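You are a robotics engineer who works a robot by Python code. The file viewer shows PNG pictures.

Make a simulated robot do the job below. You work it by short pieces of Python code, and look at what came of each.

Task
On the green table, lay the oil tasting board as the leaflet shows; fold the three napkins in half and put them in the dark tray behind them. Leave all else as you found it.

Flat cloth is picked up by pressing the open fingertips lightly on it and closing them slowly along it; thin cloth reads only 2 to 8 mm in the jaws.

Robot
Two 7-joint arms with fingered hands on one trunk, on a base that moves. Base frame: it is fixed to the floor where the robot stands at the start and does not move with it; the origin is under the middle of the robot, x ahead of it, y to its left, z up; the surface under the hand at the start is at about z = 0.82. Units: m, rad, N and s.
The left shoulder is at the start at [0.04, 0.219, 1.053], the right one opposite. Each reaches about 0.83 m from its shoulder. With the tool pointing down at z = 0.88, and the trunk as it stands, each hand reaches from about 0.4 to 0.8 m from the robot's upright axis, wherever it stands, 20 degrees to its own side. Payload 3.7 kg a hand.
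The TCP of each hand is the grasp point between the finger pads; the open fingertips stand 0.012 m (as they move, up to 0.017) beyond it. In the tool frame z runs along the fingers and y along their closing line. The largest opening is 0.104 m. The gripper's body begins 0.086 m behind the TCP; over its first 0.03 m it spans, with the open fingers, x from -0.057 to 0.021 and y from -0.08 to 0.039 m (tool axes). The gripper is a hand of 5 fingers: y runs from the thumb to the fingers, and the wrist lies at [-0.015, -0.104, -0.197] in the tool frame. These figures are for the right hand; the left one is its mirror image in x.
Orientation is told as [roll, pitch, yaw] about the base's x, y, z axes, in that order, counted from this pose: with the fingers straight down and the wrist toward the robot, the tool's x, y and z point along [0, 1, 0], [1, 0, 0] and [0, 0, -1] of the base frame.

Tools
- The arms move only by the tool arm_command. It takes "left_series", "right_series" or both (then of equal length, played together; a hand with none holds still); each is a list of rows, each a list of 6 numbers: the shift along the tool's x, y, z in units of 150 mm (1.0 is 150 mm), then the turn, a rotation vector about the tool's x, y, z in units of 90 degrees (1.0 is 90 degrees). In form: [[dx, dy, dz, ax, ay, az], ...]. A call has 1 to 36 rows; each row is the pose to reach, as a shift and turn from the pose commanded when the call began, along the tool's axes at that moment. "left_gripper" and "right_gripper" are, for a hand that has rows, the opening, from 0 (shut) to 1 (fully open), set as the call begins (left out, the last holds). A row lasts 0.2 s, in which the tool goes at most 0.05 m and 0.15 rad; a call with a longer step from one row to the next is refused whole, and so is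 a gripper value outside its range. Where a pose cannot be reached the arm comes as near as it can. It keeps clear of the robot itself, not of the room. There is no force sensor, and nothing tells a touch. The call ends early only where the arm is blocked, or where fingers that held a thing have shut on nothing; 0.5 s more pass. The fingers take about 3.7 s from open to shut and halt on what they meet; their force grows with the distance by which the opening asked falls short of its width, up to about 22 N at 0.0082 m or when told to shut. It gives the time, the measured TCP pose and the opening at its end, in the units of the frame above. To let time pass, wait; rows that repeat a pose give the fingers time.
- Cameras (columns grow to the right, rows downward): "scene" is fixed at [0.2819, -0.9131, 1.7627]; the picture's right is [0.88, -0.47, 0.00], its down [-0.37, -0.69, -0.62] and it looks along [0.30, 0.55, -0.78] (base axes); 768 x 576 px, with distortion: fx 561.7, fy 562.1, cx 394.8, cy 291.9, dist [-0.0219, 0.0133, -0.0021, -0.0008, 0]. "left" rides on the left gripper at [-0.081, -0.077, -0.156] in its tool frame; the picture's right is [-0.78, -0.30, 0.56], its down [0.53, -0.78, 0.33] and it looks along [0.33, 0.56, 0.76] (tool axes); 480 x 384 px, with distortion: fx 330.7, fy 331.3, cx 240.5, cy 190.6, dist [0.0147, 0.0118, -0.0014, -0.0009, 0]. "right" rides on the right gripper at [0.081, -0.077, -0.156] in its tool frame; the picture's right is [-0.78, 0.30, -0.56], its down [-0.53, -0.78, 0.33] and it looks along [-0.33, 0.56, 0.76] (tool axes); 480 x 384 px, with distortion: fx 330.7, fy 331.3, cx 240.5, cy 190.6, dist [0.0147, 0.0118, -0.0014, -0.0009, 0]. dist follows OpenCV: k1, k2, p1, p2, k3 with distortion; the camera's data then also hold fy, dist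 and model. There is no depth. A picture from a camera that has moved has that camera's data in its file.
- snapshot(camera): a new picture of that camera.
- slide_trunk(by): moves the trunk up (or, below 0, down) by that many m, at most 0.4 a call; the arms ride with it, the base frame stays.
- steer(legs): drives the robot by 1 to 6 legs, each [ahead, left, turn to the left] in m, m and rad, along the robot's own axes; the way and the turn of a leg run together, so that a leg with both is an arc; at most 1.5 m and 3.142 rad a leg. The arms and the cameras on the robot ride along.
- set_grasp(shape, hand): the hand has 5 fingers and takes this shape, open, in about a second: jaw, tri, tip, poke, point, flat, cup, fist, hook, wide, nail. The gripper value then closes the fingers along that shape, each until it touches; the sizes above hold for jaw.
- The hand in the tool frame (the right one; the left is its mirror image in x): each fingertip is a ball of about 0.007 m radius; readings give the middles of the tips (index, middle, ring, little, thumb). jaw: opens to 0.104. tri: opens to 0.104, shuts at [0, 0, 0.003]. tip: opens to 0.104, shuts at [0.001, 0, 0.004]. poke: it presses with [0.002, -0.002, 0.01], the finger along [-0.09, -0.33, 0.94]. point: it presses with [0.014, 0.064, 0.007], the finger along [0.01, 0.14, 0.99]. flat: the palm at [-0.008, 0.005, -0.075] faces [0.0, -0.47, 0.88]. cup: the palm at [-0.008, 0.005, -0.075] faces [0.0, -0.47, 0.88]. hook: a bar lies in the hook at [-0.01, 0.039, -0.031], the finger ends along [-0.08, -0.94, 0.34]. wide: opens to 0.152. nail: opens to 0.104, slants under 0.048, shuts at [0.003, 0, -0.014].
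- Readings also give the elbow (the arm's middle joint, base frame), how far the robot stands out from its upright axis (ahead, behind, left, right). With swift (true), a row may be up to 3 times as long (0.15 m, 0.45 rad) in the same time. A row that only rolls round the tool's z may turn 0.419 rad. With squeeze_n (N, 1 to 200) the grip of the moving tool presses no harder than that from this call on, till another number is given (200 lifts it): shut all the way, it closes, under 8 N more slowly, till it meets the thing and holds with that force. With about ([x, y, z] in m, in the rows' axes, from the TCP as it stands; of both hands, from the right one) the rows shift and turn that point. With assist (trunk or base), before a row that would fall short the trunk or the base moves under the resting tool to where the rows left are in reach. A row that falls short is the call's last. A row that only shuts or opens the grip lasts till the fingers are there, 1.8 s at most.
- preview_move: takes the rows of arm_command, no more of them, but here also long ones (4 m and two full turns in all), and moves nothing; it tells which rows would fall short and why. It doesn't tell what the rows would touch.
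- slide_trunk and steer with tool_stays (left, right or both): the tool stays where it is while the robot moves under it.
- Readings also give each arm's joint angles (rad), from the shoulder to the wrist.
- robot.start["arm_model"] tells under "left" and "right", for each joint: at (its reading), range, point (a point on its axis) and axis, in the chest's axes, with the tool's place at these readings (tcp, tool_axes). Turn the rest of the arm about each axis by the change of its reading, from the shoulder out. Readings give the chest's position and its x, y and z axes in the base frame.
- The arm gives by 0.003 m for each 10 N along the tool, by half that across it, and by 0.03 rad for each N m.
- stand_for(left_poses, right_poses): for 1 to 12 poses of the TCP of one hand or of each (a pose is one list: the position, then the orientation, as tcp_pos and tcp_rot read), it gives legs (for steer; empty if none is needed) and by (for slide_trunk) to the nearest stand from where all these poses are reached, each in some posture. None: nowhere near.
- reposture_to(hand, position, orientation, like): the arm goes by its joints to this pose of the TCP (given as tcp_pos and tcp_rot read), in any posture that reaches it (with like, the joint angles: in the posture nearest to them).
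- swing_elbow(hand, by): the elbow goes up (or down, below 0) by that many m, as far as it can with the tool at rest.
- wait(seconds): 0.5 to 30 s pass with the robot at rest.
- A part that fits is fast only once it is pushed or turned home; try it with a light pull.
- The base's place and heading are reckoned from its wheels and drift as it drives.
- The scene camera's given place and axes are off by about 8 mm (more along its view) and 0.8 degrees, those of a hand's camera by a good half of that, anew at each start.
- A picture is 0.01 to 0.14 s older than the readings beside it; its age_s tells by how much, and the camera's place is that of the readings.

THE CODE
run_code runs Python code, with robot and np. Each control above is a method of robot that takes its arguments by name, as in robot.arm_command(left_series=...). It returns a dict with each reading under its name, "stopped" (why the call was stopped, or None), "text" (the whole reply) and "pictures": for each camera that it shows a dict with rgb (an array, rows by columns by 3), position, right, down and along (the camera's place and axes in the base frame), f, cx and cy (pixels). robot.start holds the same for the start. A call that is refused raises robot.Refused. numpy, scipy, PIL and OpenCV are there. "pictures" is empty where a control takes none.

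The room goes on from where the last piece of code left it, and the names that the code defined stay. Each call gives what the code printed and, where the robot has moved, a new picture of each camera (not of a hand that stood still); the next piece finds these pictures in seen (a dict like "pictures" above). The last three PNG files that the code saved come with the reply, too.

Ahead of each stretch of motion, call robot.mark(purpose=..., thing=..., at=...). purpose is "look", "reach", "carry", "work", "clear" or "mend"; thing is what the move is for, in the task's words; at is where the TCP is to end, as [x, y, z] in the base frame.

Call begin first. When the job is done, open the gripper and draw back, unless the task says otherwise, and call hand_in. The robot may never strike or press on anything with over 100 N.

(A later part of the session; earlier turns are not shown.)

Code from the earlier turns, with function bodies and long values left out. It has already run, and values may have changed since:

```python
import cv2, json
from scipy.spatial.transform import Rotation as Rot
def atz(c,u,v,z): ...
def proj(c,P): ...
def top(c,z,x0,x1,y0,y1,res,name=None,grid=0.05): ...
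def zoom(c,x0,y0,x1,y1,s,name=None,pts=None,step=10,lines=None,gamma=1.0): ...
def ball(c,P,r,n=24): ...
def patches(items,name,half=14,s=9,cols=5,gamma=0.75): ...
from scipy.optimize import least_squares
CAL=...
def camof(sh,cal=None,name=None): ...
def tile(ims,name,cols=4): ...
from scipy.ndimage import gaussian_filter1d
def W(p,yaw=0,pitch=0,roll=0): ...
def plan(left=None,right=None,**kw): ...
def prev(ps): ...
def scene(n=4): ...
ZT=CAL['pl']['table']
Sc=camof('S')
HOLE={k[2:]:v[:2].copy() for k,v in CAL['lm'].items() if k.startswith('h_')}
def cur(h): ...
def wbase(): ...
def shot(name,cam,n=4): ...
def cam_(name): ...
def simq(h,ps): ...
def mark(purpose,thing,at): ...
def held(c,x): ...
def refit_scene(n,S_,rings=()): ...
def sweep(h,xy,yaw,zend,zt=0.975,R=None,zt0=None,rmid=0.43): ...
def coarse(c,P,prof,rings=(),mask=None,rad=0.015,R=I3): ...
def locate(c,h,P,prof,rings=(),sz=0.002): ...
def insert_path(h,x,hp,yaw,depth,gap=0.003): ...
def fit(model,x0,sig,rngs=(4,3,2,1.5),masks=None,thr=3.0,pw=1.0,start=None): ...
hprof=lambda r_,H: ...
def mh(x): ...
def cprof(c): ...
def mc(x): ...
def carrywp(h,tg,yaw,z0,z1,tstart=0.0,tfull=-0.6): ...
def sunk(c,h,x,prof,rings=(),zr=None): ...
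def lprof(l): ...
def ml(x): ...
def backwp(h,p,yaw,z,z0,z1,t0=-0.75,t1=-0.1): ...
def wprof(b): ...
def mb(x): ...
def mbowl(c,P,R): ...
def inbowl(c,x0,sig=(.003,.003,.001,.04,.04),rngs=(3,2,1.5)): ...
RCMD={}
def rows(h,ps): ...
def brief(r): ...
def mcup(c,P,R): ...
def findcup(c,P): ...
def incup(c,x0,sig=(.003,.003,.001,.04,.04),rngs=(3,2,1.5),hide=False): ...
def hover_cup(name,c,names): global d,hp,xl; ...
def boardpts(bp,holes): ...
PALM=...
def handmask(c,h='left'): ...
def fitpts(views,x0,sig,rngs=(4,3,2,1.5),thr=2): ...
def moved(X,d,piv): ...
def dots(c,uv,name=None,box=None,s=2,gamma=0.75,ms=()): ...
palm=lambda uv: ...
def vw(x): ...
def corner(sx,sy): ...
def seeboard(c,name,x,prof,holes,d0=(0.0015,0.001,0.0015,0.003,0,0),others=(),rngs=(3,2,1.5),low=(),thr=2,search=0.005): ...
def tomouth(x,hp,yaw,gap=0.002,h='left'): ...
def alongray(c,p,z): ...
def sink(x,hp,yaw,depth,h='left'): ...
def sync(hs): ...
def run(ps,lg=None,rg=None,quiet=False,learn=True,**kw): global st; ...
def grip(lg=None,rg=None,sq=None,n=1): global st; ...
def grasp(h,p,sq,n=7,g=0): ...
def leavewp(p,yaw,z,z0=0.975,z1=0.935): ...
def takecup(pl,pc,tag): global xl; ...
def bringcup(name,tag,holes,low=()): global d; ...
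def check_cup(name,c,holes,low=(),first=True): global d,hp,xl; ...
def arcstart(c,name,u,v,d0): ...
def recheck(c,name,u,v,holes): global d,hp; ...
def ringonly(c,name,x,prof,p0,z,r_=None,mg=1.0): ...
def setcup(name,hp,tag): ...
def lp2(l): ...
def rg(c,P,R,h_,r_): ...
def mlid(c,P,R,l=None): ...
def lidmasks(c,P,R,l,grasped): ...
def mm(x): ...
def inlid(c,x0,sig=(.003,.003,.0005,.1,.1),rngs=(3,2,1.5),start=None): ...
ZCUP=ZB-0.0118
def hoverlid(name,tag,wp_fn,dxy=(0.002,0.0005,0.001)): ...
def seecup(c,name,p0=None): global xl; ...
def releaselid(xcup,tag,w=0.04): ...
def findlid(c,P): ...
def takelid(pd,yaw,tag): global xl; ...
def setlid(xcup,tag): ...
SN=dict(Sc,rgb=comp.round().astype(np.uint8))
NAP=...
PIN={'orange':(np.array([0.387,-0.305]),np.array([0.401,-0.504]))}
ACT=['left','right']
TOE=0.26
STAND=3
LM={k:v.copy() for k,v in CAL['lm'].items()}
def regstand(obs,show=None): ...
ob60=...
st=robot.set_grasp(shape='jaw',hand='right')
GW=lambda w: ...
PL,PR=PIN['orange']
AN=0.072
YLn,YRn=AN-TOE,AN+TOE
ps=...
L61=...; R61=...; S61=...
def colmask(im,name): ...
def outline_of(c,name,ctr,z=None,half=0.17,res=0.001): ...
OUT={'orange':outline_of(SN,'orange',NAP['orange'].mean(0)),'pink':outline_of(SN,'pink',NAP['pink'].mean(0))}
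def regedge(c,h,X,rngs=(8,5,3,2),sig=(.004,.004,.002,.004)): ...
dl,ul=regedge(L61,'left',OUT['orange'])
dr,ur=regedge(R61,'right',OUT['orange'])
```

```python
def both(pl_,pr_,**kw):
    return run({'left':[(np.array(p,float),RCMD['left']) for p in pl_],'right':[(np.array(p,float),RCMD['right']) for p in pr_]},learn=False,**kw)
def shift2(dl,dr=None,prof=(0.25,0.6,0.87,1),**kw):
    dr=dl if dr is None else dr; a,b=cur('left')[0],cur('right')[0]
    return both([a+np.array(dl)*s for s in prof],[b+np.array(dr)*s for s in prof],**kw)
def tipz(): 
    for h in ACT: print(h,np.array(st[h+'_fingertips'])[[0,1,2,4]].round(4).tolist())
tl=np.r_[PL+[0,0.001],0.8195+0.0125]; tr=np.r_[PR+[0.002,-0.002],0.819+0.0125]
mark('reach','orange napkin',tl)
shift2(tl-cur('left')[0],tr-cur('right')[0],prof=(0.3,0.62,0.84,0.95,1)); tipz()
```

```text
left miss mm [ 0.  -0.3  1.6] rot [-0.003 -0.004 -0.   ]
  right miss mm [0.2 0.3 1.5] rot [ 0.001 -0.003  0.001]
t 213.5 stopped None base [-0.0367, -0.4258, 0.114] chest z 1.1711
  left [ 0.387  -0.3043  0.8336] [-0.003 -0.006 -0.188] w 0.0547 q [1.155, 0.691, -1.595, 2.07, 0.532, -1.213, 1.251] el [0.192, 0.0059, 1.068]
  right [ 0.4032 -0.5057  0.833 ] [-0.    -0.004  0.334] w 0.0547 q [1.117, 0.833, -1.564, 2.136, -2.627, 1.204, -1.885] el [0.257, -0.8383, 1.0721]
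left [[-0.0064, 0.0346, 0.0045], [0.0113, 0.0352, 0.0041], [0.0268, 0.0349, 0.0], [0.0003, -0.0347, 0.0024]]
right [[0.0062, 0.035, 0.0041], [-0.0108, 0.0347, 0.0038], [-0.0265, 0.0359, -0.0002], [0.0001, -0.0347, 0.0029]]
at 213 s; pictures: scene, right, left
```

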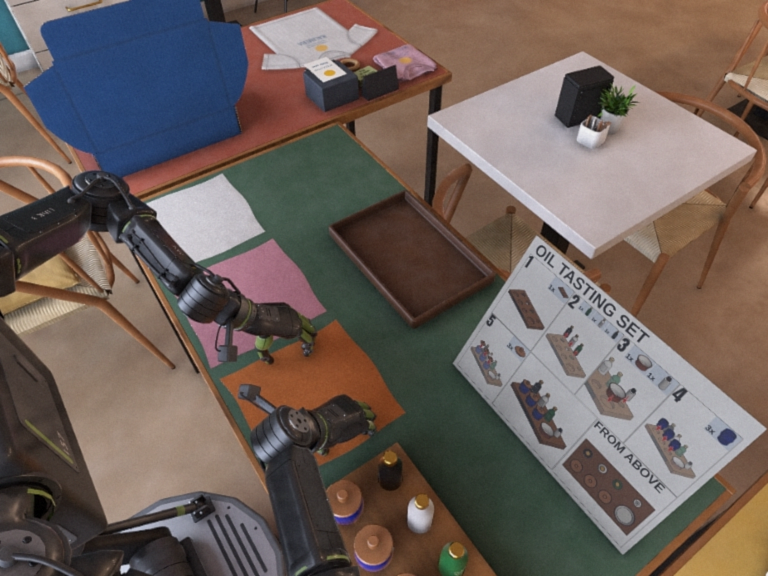

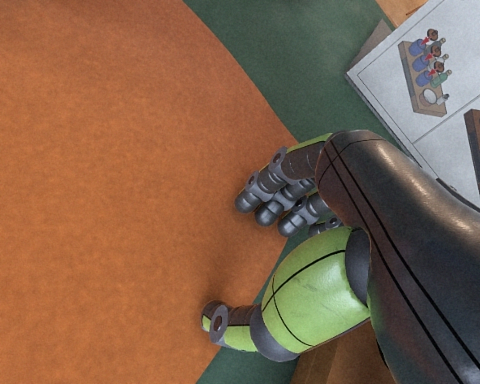

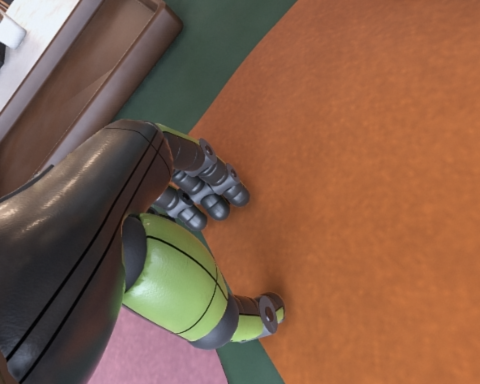

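```python
L62=shot('L62','left');R62=shot('R62','right')
mark('work','orange napkin',cur('left')[0])
shift2([0,0,-0.001],prof=(1,)*12,lg=0,rg=0,squeeze_n=200); tipz()
L63=shot('L63','left');R63=shot('R63','right');S63=scene()
tile([zoom(L62,170,150,330,350,3,gamma=0.8,step=20),zoom(L63,170,150,330,350,3,gamma=0.8,step=20),zoom(R63,150,160,310,360,3,gamma=0.8,step=20)],'a.png',3)
zoom(S63,210,300,420,500,5,'b.png');
```

```text
left miss mm [-0.1 -0.2  0.3] rot [ 0.001  0.001 -0.002]
  right miss mm [0.6 1.6 2.6] rot [ 0.    -0.002  0.001]
t 218.2 stopped stopped in row 6 (right hand): the held thing left the tool; the commanded pose is now the measured one base [-0.0367, -0.4258, 0.114] chest z 1.1711
  left [ 0.3869 -0.3045  0.8329] [-0.     0.001 -0.189] w 0.0083 q [1.157, 0.686, -1.595, 2.065, 0.539, -1.216, 1.246] el [0.193, 0.0049, 1.0679]
  right [ 0.4039 -0.5042  0.8345] [-0.    -0.003  0.334] w 0.0 q [1.121, 0.827, -1.562, 2.135, -2.62, 1.21, -1.887] el [0.2579, -0.837, 1.0721]
['stopped in row 6 (right hand): the held thing left the tool; the commanded pose is now the measured one']
left [[-0.0061, 0.0106, 0.0035], [0.0109, 0.019, 0.0022], [0.0273, 0.0141, 0.0005], [0.0034, 0.0096, -0.0027]]
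right [[0.0073, 0.0016, 0.0043], [-0.0122, 0.0051, 0.0059], [-0.0266, -0.0006, 0.001], [-0.0035, -0.002, 0.0025]]
at 218 s; pictures: scene, right, left, a.png, b.png
```

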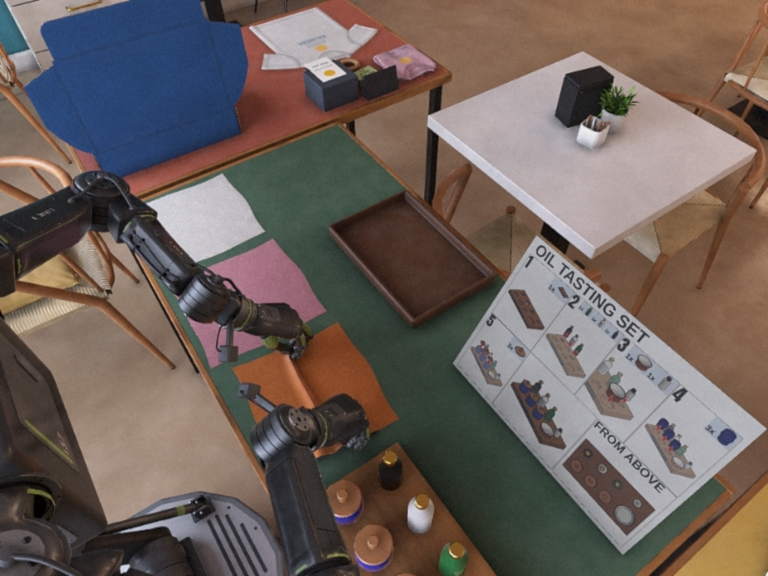

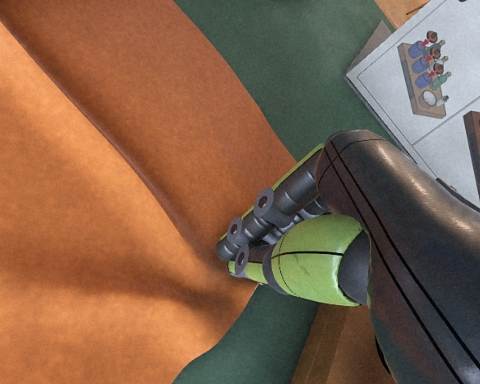

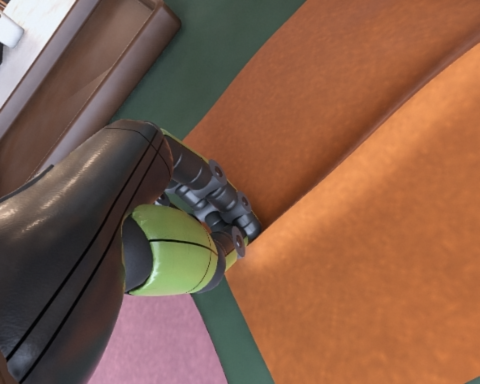

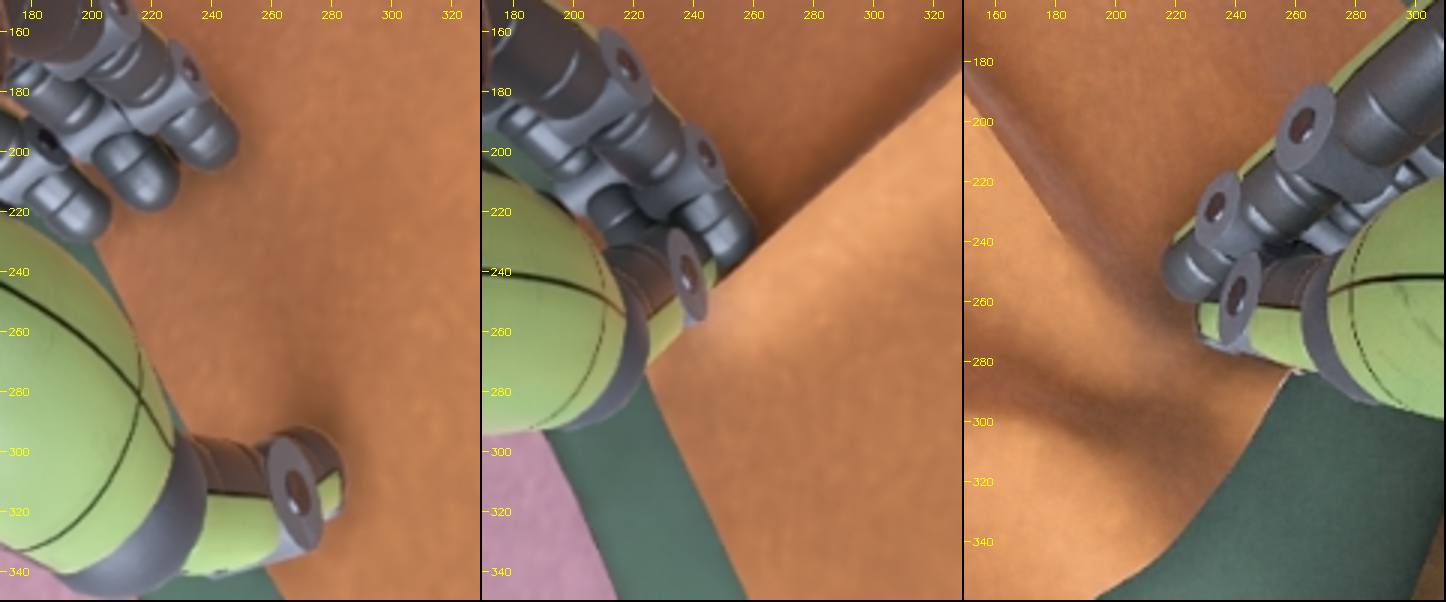

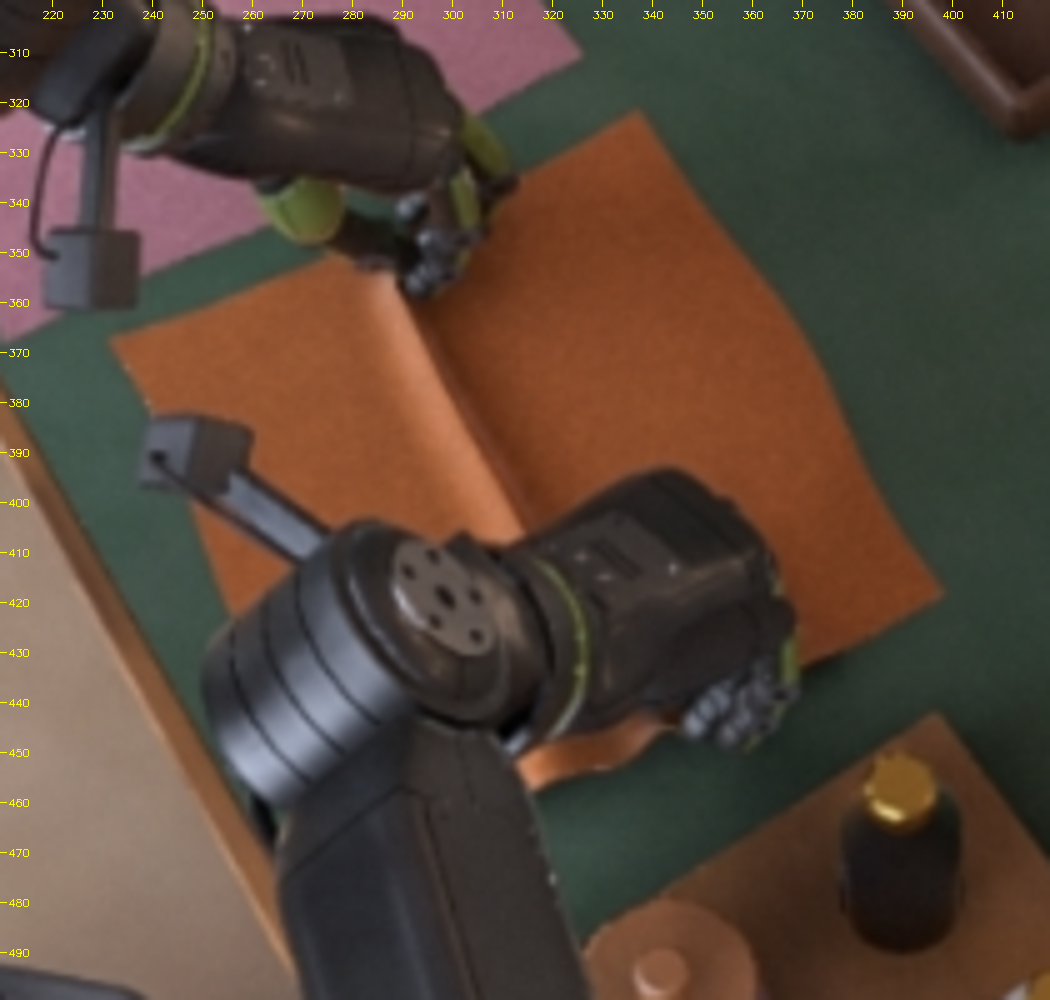

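```python
import inspect
L=shot('L64','left');R_=shot('R64','right');S=scene()
zoom(L,0,0,480,384,2,'l.png',step=40); zoom(R_,0,0,480,384,2,'r.png',step=40)
uv=proj(S,np.array([[0.39,-0.40,ZT]]))[0]; print(uv)
zoom(S,uv[0]-130,uv[1]-110,uv[0]+130,uv[1]+100,4,'s.png',step=20)
```

```text
[309.5355 395.3937]
at 218 s; pictures: l.png, r.png, s.png
```

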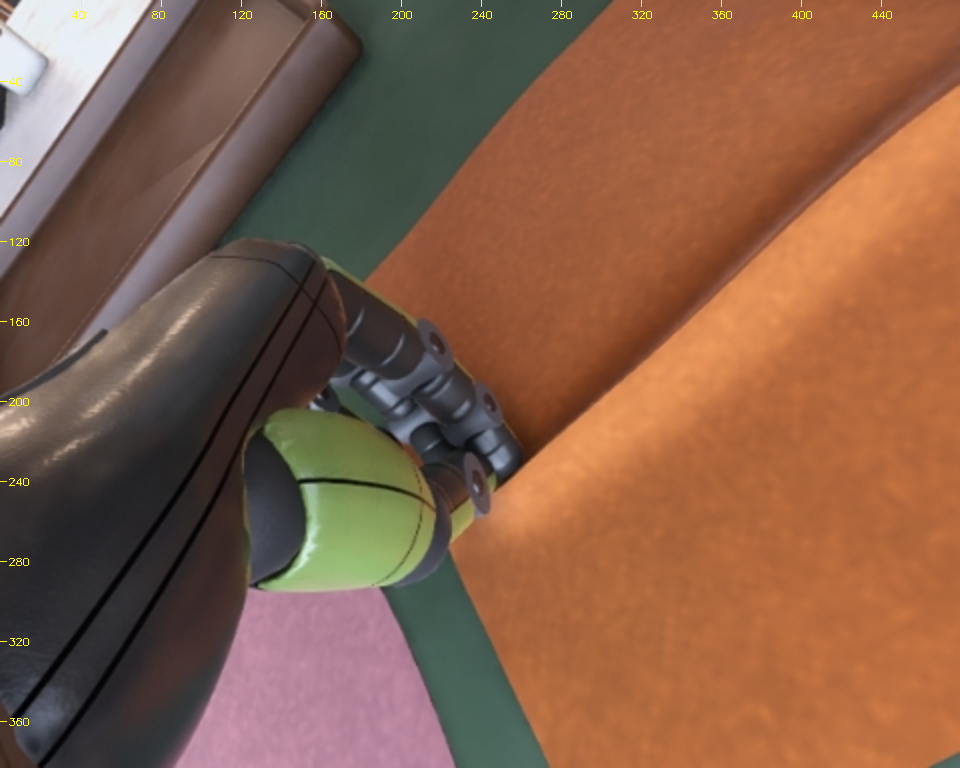

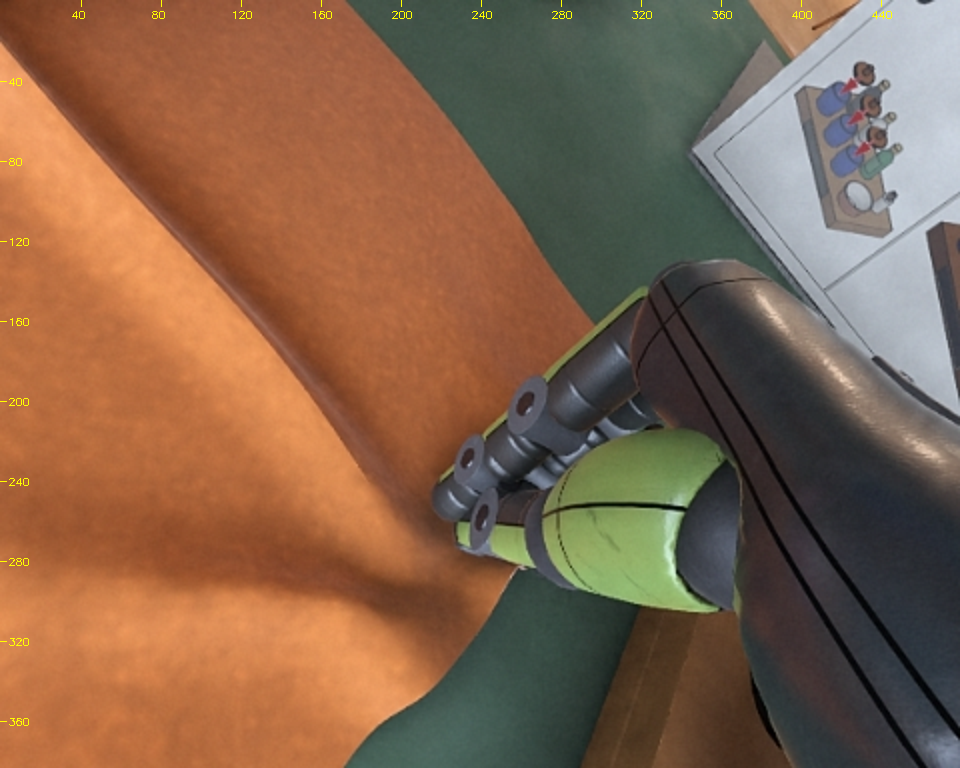

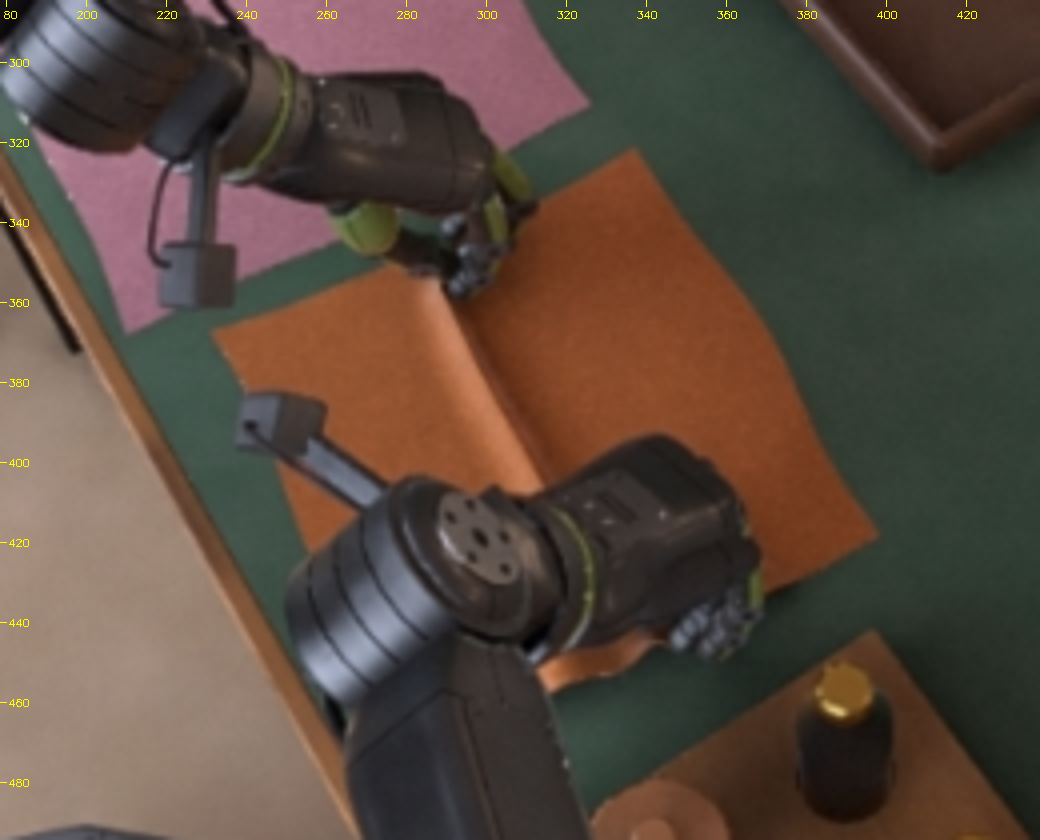

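```python
ims=[top(c,ZT+0.001,0.24,0.56,-0.58,-0.24,0.0006,None,0.05) for c in (L,R_,S)]
tile(ims,'t.png',3)
tile([zoom(L,200,190,300,290,8,step=10),zoom(R_,185,205,285,305,8,step=10)],'z.png',2)
uv=proj(S,np.array([[0.39,-0.305,ZT]]))[0]
zoom(S,uv[0]-40,uv[1]-40,uv[0]+40,uv[1]+30,12,'s.png',step=10,gamma=0.7)
for c in (L,R_,S): print(np.round(c['position'],3))
```

```text
[ 0.295 -0.366  0.989]
[ 0.304 -0.451  0.99 ]
[ 0.286 -0.914  1.757]
at 218 s; pictures: t.png, z.png, s.png
```

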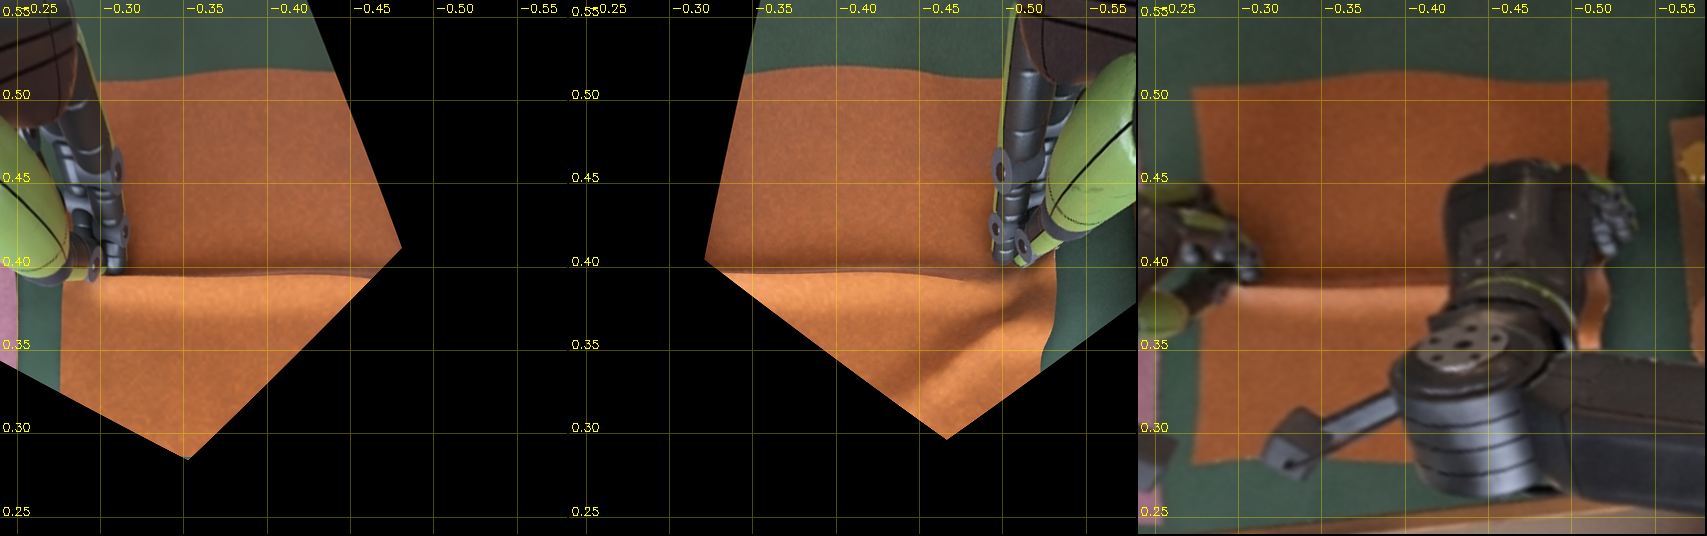

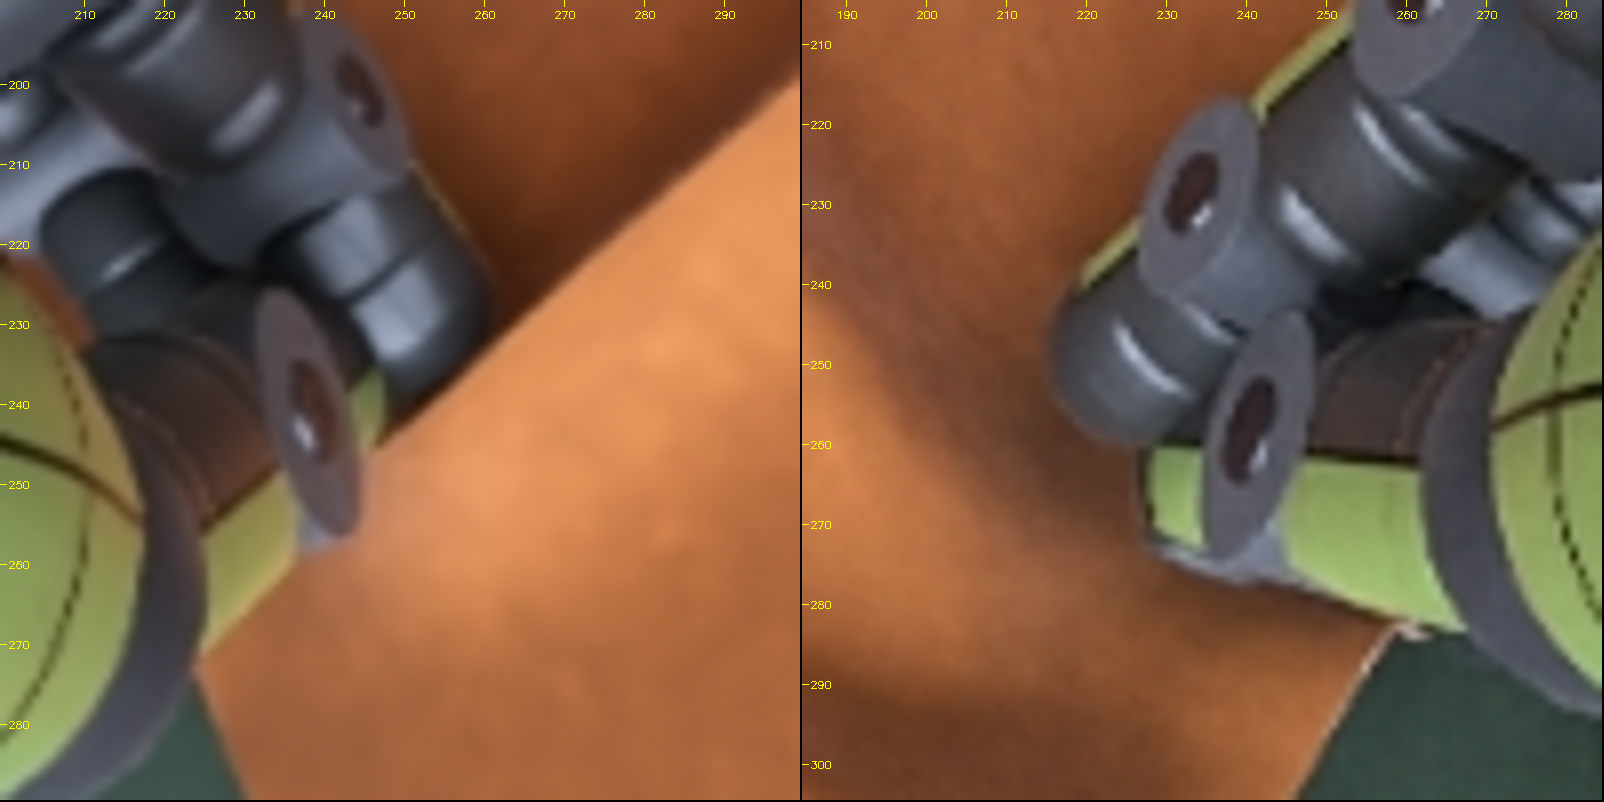

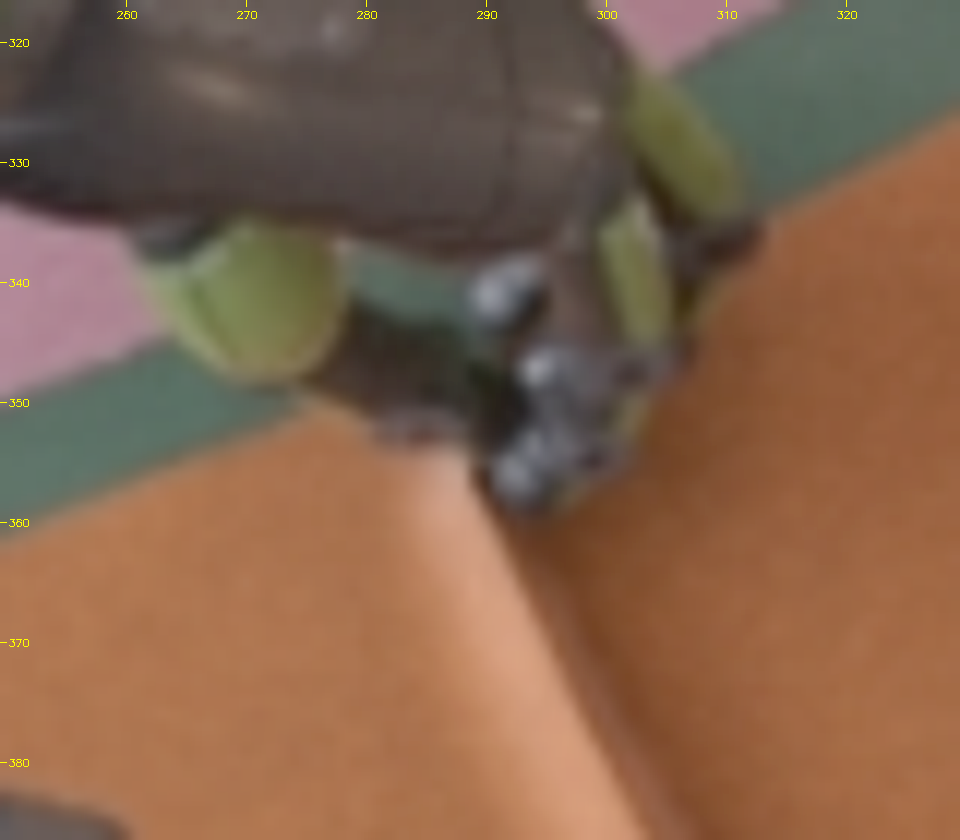

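```python
for h in ACT: RCMD[h]=cur(h)[1]
def pv(ps):
    r=robot.preview_move(**{h+'_series':rows(h,p) for h,p in ps.items()}); return 'every row is in reach' in r['text'],[l for l in r['text'].split('\n') if 'fingertips' not in l]
for sep in (0.2,0.19):
  for rl in (0,0.05,0.1,0.15):
    for toe in (0,0.05,0.1,0.15,0.2,0.26):
        ps=plan([W([0.395,-0.402+sep/2,0.86],0.02-toe,0,-rl)],[W([0.398,-0.402-sep/2,0.86],0.02+toe,0,rl)])
        ok,t=pv(ps)
        if ok: print(sep,rl,toe,'ok'); break
    else: print(sep,rl,t)
```

```text
0.2 0 0 ok
0.2 0.05 0 ok
0.2 0.1 0 ok
0.2 0.15 0 ok
0.19 0 0 ok
0.19 0.05 0 ok
0.19 0.1 0 ok
0.19 0.15 0 ok
at 218 s; pictures: scene
```

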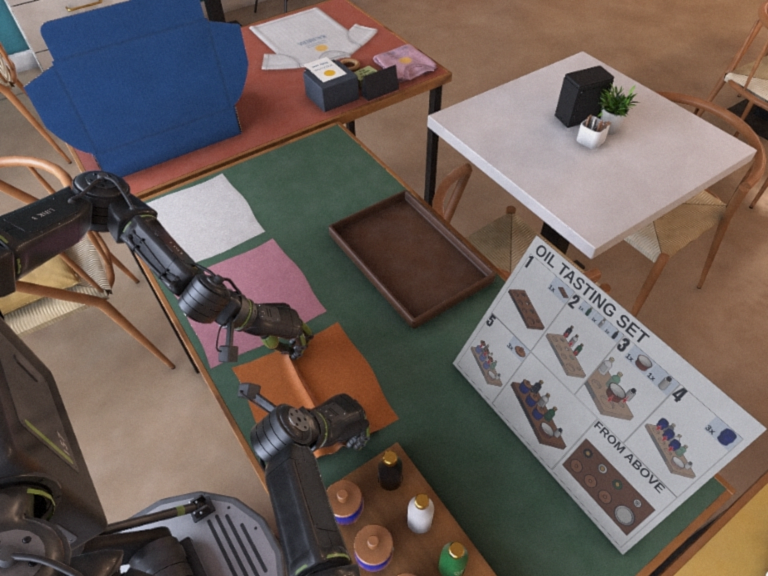

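```python
TIPLOG=[]
def logt(tag=''):
    for h in ACT:
        p,R=cur(h); F=np.array(st[h+'_fingertips']); Fw=p+F@R.T
        TIPLOG.append((st['time_s'],h,tag,st[h+'_gripper_width'],p.copy(),F.copy()))
        print(tag,h,'w',st[h+'_gripper_width'],'tcp',p.round(4),'y',F[[0,1,2,4],1].round(4),'z',F[[0,1,2,4],2].round(4),'over table mm',((Fw[[0,1,2,4],2]-0.007-ZT)*1000).round(1))
RL=0.05
mark('mend','orange napkin',[0.395,-0.305,0.85])
pl0,pr0=cur('left')[0],cur('right')[0]
stages=[(0.018,0.846,0.0),(0.04,0.852,0.35),(0.062,0.853,0.7),(0.085,0.853,1.0)]
for w_,z_,s_ in stages:
    wl=W([pl0[0]+(0.395-pl0[0])*s_,-0.3045,z_],-0.189+(0.189+0.0)*s_,0,-RL*s_); wr=W([pr0[0]+(0.400-pr0[0])*s_,-0.5035,z_],0.334+(0.04-0.334)*s_,0,RL*s_)
    ps=plan([wl],[wr],n=4); run(ps,GW(w_),GW(w_),quiet=True,learn=False); logt('open')
    if st['stopped']: print(st['stopped']); break
brief(st)
L=shot('L65','left');R_=shot('R65','right');S=scene()
tile([top(c,ZT+0.001,0.24,0.56,-0.58,-0.24,0.0006,None,0.05) for c in (L,R_,S)],'t.png',3)
```

```text
left miss mm [ 0.6  0.3 -0.3] rot [0.001 0.001 0.   ]
  right miss mm [-0.2 -0.9 -2.9] rot [ 0.001  0.    -0.001]
open left w 0.0169 tcp [ 0.3875 -0.3042  0.8457] y [ 0.0148  0.0165  0.0172 -0.0183] z [0.004  0.0043 0.0006 0.0024] over table mm [16.4 16.1 19.8 18. ]
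open right w 0.0187 tcp [ 0.4037 -0.5044  0.8431] y [ 0.0163  0.0167  0.0157 -0.0176] z [0.0041 0.0033 0.0009 0.0026] over table mm [13.6 14.4 16.8 15.1]
  left miss mm [-0.6 -0.7 -0.1] rot [-0.003  0.003  0.001]
  right miss mm [-0.3 -0.2  0.1] rot [ 0.003 -0.004  0.   ]
open left w 0.0389 tcp [ 0.3891 -0.3052  0.8519] y [ 0.027   0.0276  0.0266 -0.028 ] z [0.0035 0.0041 0.0009 0.0035] over table mm [23.1 22.1 25.  23.1]
open right w 0.0396 tcp [ 0.4022 -0.5037  0.8521] y [ 0.0269  0.0274  0.0265 -0.0281] z [0.0042 0.0036 0.0009 0.0028] over table mm [22.8 23.1 25.4 23.9]
  left miss mm [ 0.1 -0.1 -0.3] rot [ 0.002 -0.002  0.002]
  right miss mm [ 0.1 -0.3 -0. ] rot [-0.003  0.001 -0.002]
open left w 0.0623 tcp [ 0.3927 -0.3046  0.8527] y [ 0.0374  0.0379  0.0378 -0.0383] z [0.0039 0.0039 0.0011 0.0029] over table mm [23.7 23.1 25.4 24.3]
open right w 0.0608 tcp [ 0.4013 -0.5038  0.853 ] y [ 0.0384  0.0374  0.0382 -0.0393] z [0.0039 0.005  0.0006 0.0035] over table mm [23.9 22.2 26.1 24.2]
  left miss mm [0.1 0.4 0.5] rot [ 0.003  0.    -0.003]
  right miss mm [0.4 0.2 0.1] rot [-0.003  0.004  0.   ]
open left w 0.0868 tcp [ 0.3951 -0.3041  0.8535] y [ 0.0495  0.0485  0.0497 -0.051 ] z [0.0038 0.0045 0.0006 0.0027] over table mm [24.6 23.2 26.3 25.5]
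open right w 0.0846 tcp [ 0.4004 -0.5033  0.8531] y [ 0.0503  0.0487  0.0502 -0.0497] z [0.0038 0.0042 0.001  0.0029] over table mm [24.1 22.9 25.3 25.1]
t 223.0 stopped None base [-0.0367, -0.4258, 0.114] chest z 1.171
  left [ 0.3951 -0.3041  0.8535] [-0.047  0.    -0.003] w 0.0868 q [1.154, 0.66, -1.525, 2.077, 0.555, -1.353, 1.396] el [0.1989, -0.001, 1.0662]
  right [ 0.4004 -0.5033  0.8531] [0.047 0.004 0.04 ] w 0.0846 q [1.107, 0.768, -1.499, 2.18, -2.628, 1.461, -1.609] el [0.2671, -0.8219, 1.0641]
at 223 s; pictures: scene, right, left, t.png
```

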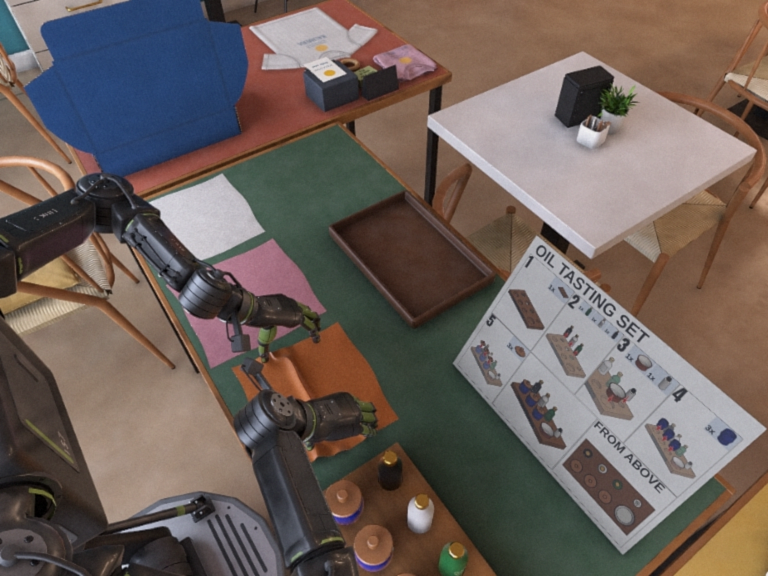

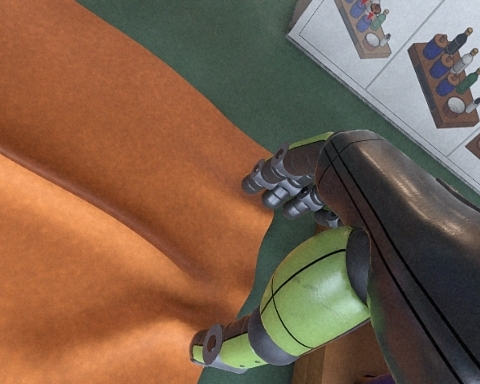

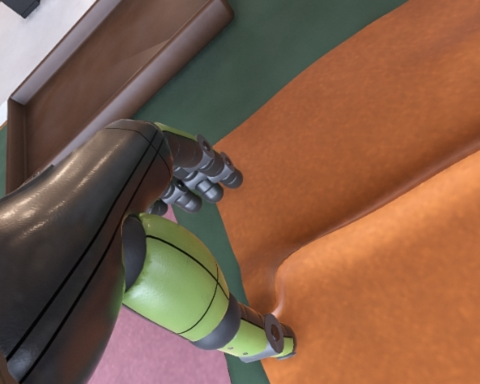

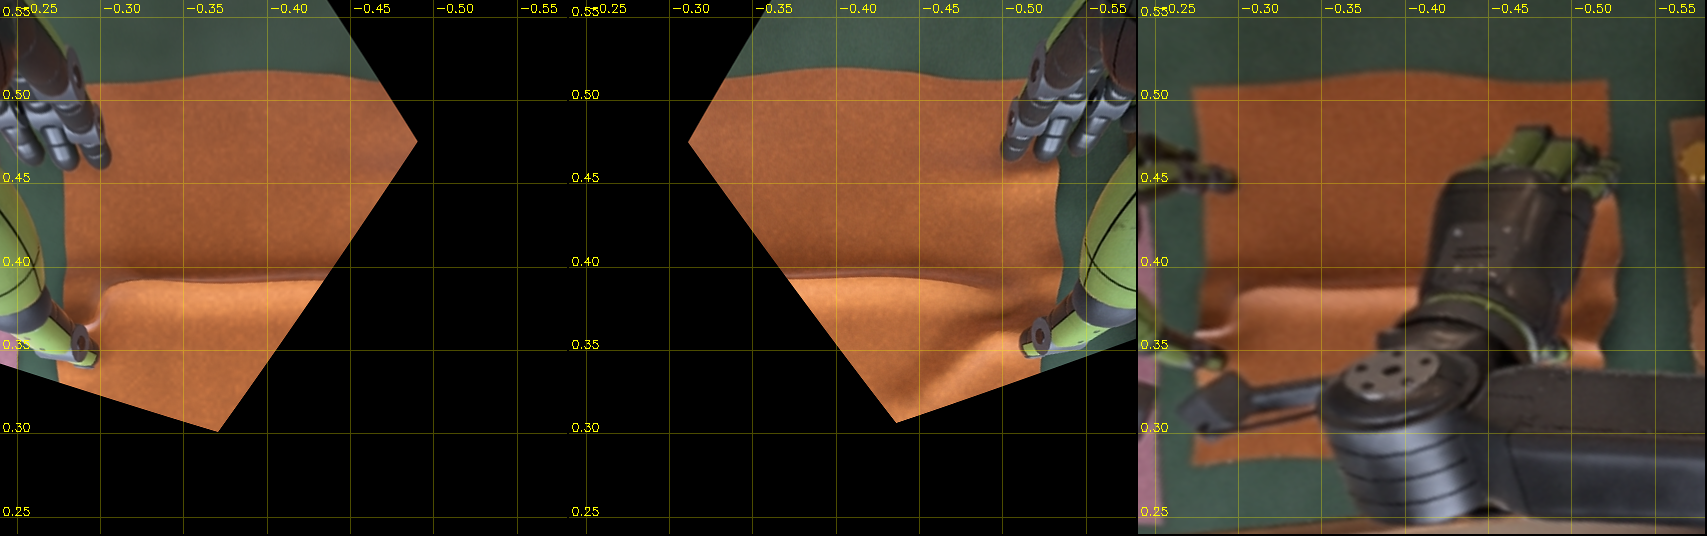

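```python
uv=proj(S,np.array([[0.39,-0.40,ZT]]))[0]
zoom(S,uv[0]-100,uv[1]-90,uv[0]+110,uv[1]+90,5,'s.png',step=10,gamma=0.8)
top(S,ZT+0.001,0.24,0.56,-0.58,-0.24,0.0004,'t.png',0.02);
```

```text
at 223 s; pictures: s.png, t.png
```

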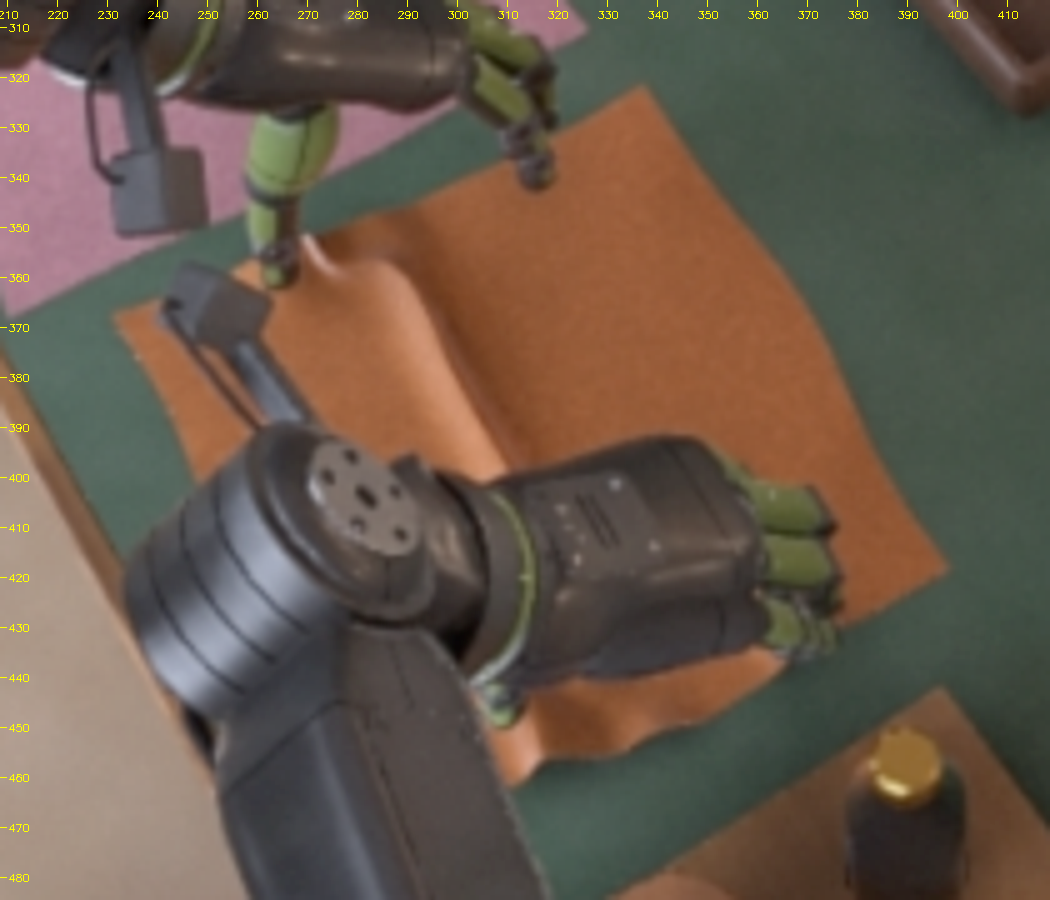

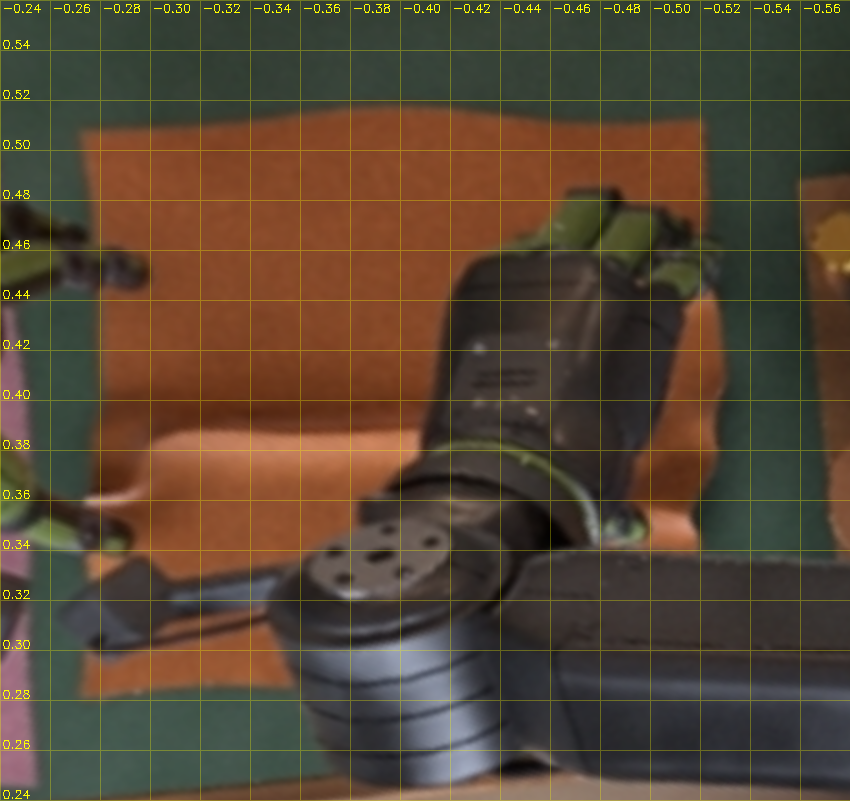

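```python
mark('reach','orange napkin',[0.395,-0.305,0.833])
wl=W([0.395,-0.305,0.8345],0.0,-0.012,-RL); wr=W([0.392,-0.501,0.8345],0.02,-0.012,RL)
ps=plan([wl],[wr],n=4); run(ps,quiet=True,learn=False); logt('down')
CMD={'left':wl[0].copy(),'right':wr[0].copy()}
def rel(dl,dr,prof=(0.6,1),**kw):
    """shift from the COMMANDED pose; keeps track of the command, so the give of the arm shows"""
    global st
    a={}
    for h,d in(('left',dl),('right',dr)):
        R=RCMD[h]; a[h+'_series']=[list(map(float,np.r_[R.T@(np.array(d,float)*s)/0.15,0,0,0])) for s in prof]; CMD[h]=CMD[h]+np.array(d,float)
    if 'lg' in kw: a['left_gripper']=float(kw.pop('lg'))
    if 'rg' in kw: a['right_gripper']=float(kw.pop('rg'))
    st=robot.arm_command(**a,**kw); sync(ACT)
    print('t',st['time_s'],'stopped',st['stopped'],{h:((cur(h)[0]-CMD[h])*1000).round(1).tolist() for h in ACT},{h:Rot.from_matrix(cur(h)[1]@RCMD[h].T).as_rotvec().round(3).tolist() for h in ACT})
rel([0,0,-0.002],[0,0,-0.002]); logt('down')
```

```text
left miss mm [ 0.1 -0.3 -0. ] rot [-0.005 -0.002 -0.003]
  right miss mm [-1.   0.9  0. ] rot [-0.002  0.003  0.001]
down left w 0.0868 tcp [ 0.3951 -0.3053  0.8345] y [ 0.0495  0.0485  0.0497 -0.051 ] z [0.0038 0.0045 0.0006 0.0027] over table mm [6.4 4.7 7.8 5.7]
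down right w 0.0846 tcp [ 0.391  -0.5001  0.8345] y [ 0.0503  0.0487  0.0502 -0.0497] z [0.0038 0.0042 0.001  0.0029] over table mm [6.1 4.9 7.3 5.8]
t 225.0 stopped None {'left': [-0.2, -0.4, 0.9], 'right': [-0.2, 0.1, 0.5]} {'left': [-0.004, -0.002, -0.003], 'right': [-0.002, 0.001, -0.001]}
down left w 0.086 tcp [ 0.3948 -0.3054  0.8334] y [ 0.0495  0.0505  0.0497 -0.051 ] z [0.0038 0.0036 0.0006 0.0027] over table mm [5.3 4.6 6.7 4.7]
down right w 0.0842 tcp [ 0.3918 -0.5009  0.833 ] y [ 0.0503  0.0487  0.0502 -0.0497] z [0.0038 0.0042 0.001  0.0029] over table mm [4.7 3.4 5.8 4.2]
at 225 s; pictures: scene, right, left
```

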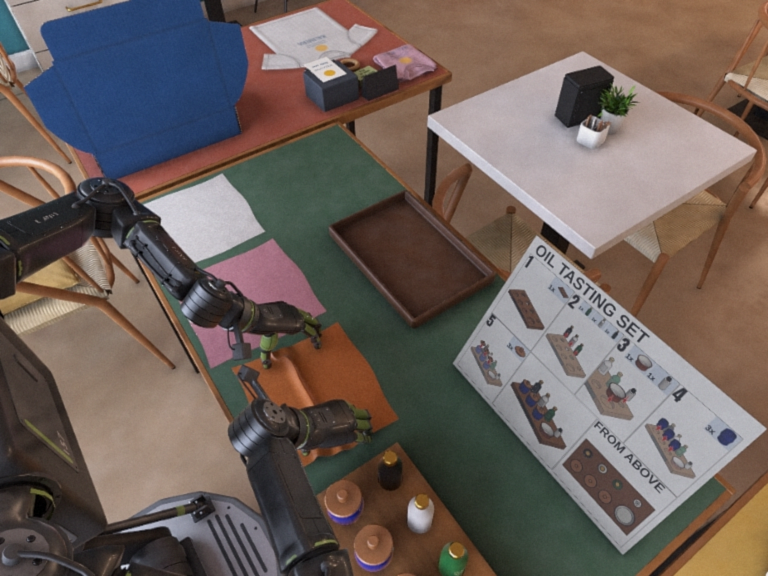

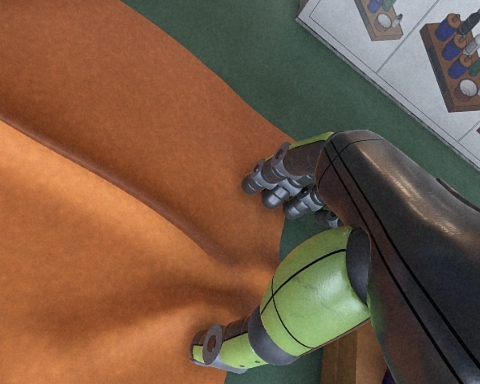

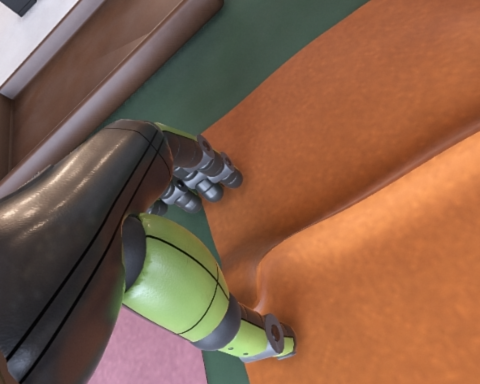

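```python
mark('work','orange napkin',[0.395,-0.305,0.832])
rel([0,0,-0.001],[0,0,-0.001],prof=(1,)); logt('press')
rel([0,0,0],[0,0,0],prof=(1,1,1),lg=GW(0.06),rg=GW(0.06)); logt('close')
L=shot('L66','left');R_=shot('R66','right');S=scene()
tile([top(c,ZT+0.001,0.24,0.56,-0.58,-0.24,0.0006,None,0.05) for c in (L,R_,S)],'t.png',3)
```

```text
t 225.6 stopped None {'left': [0.1, -0.3, 1.5], 'right': [-0.5, 0.0, 1.2]} {'left': [-0.003, -0.005, -0.004], 'right': [-0.003, 0.0, -0.002]}
press left w 0.085 tcp [ 0.3951 -0.3053  0.833 ] y [ 0.0495  0.049   0.0497 -0.051 ] z [0.0038 0.0035 0.0006 0.0027] over table mm [5.  4.4 6.5 4.1]
press right w 0.0846 tcp [ 0.3915 -0.501   0.8327] y [ 0.0503  0.0499  0.0502 -0.0497] z [0.0038 0.0037 0.001  0.0029] over table mm [4.5 3.7 5.6 3.9]
t 227.7 stopped stopped in row 3 (left hand): the held thing left the tool; the commanded pose is now the measured one {'left': [1.0, -0.7, 2.1], 'right': [0.0, 0.4, 1.4]} {'left': [-0.004, -0.004, -0.002], 'right': [-0.003, 0.0, 0.001]}
close left w 0.0659 tcp [ 0.396  -0.3057  0.8336] y [ 0.0365  0.0393  0.0368 -0.0453] z [ 0.0043  0.0042 -0.0004  0.0036] over table mm [4.8 4.  7.7 3.9]
close right w 0.032 tcp [ 0.392  -0.5006  0.8329] y [ 0.024   0.0248  0.0196 -0.0195] z [0.0043 0.0025 0.001  0.0018] over table mm [3.8 4.8 5.4 5.5]
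at 228 s; pictures: scene, right, left, t.png
```

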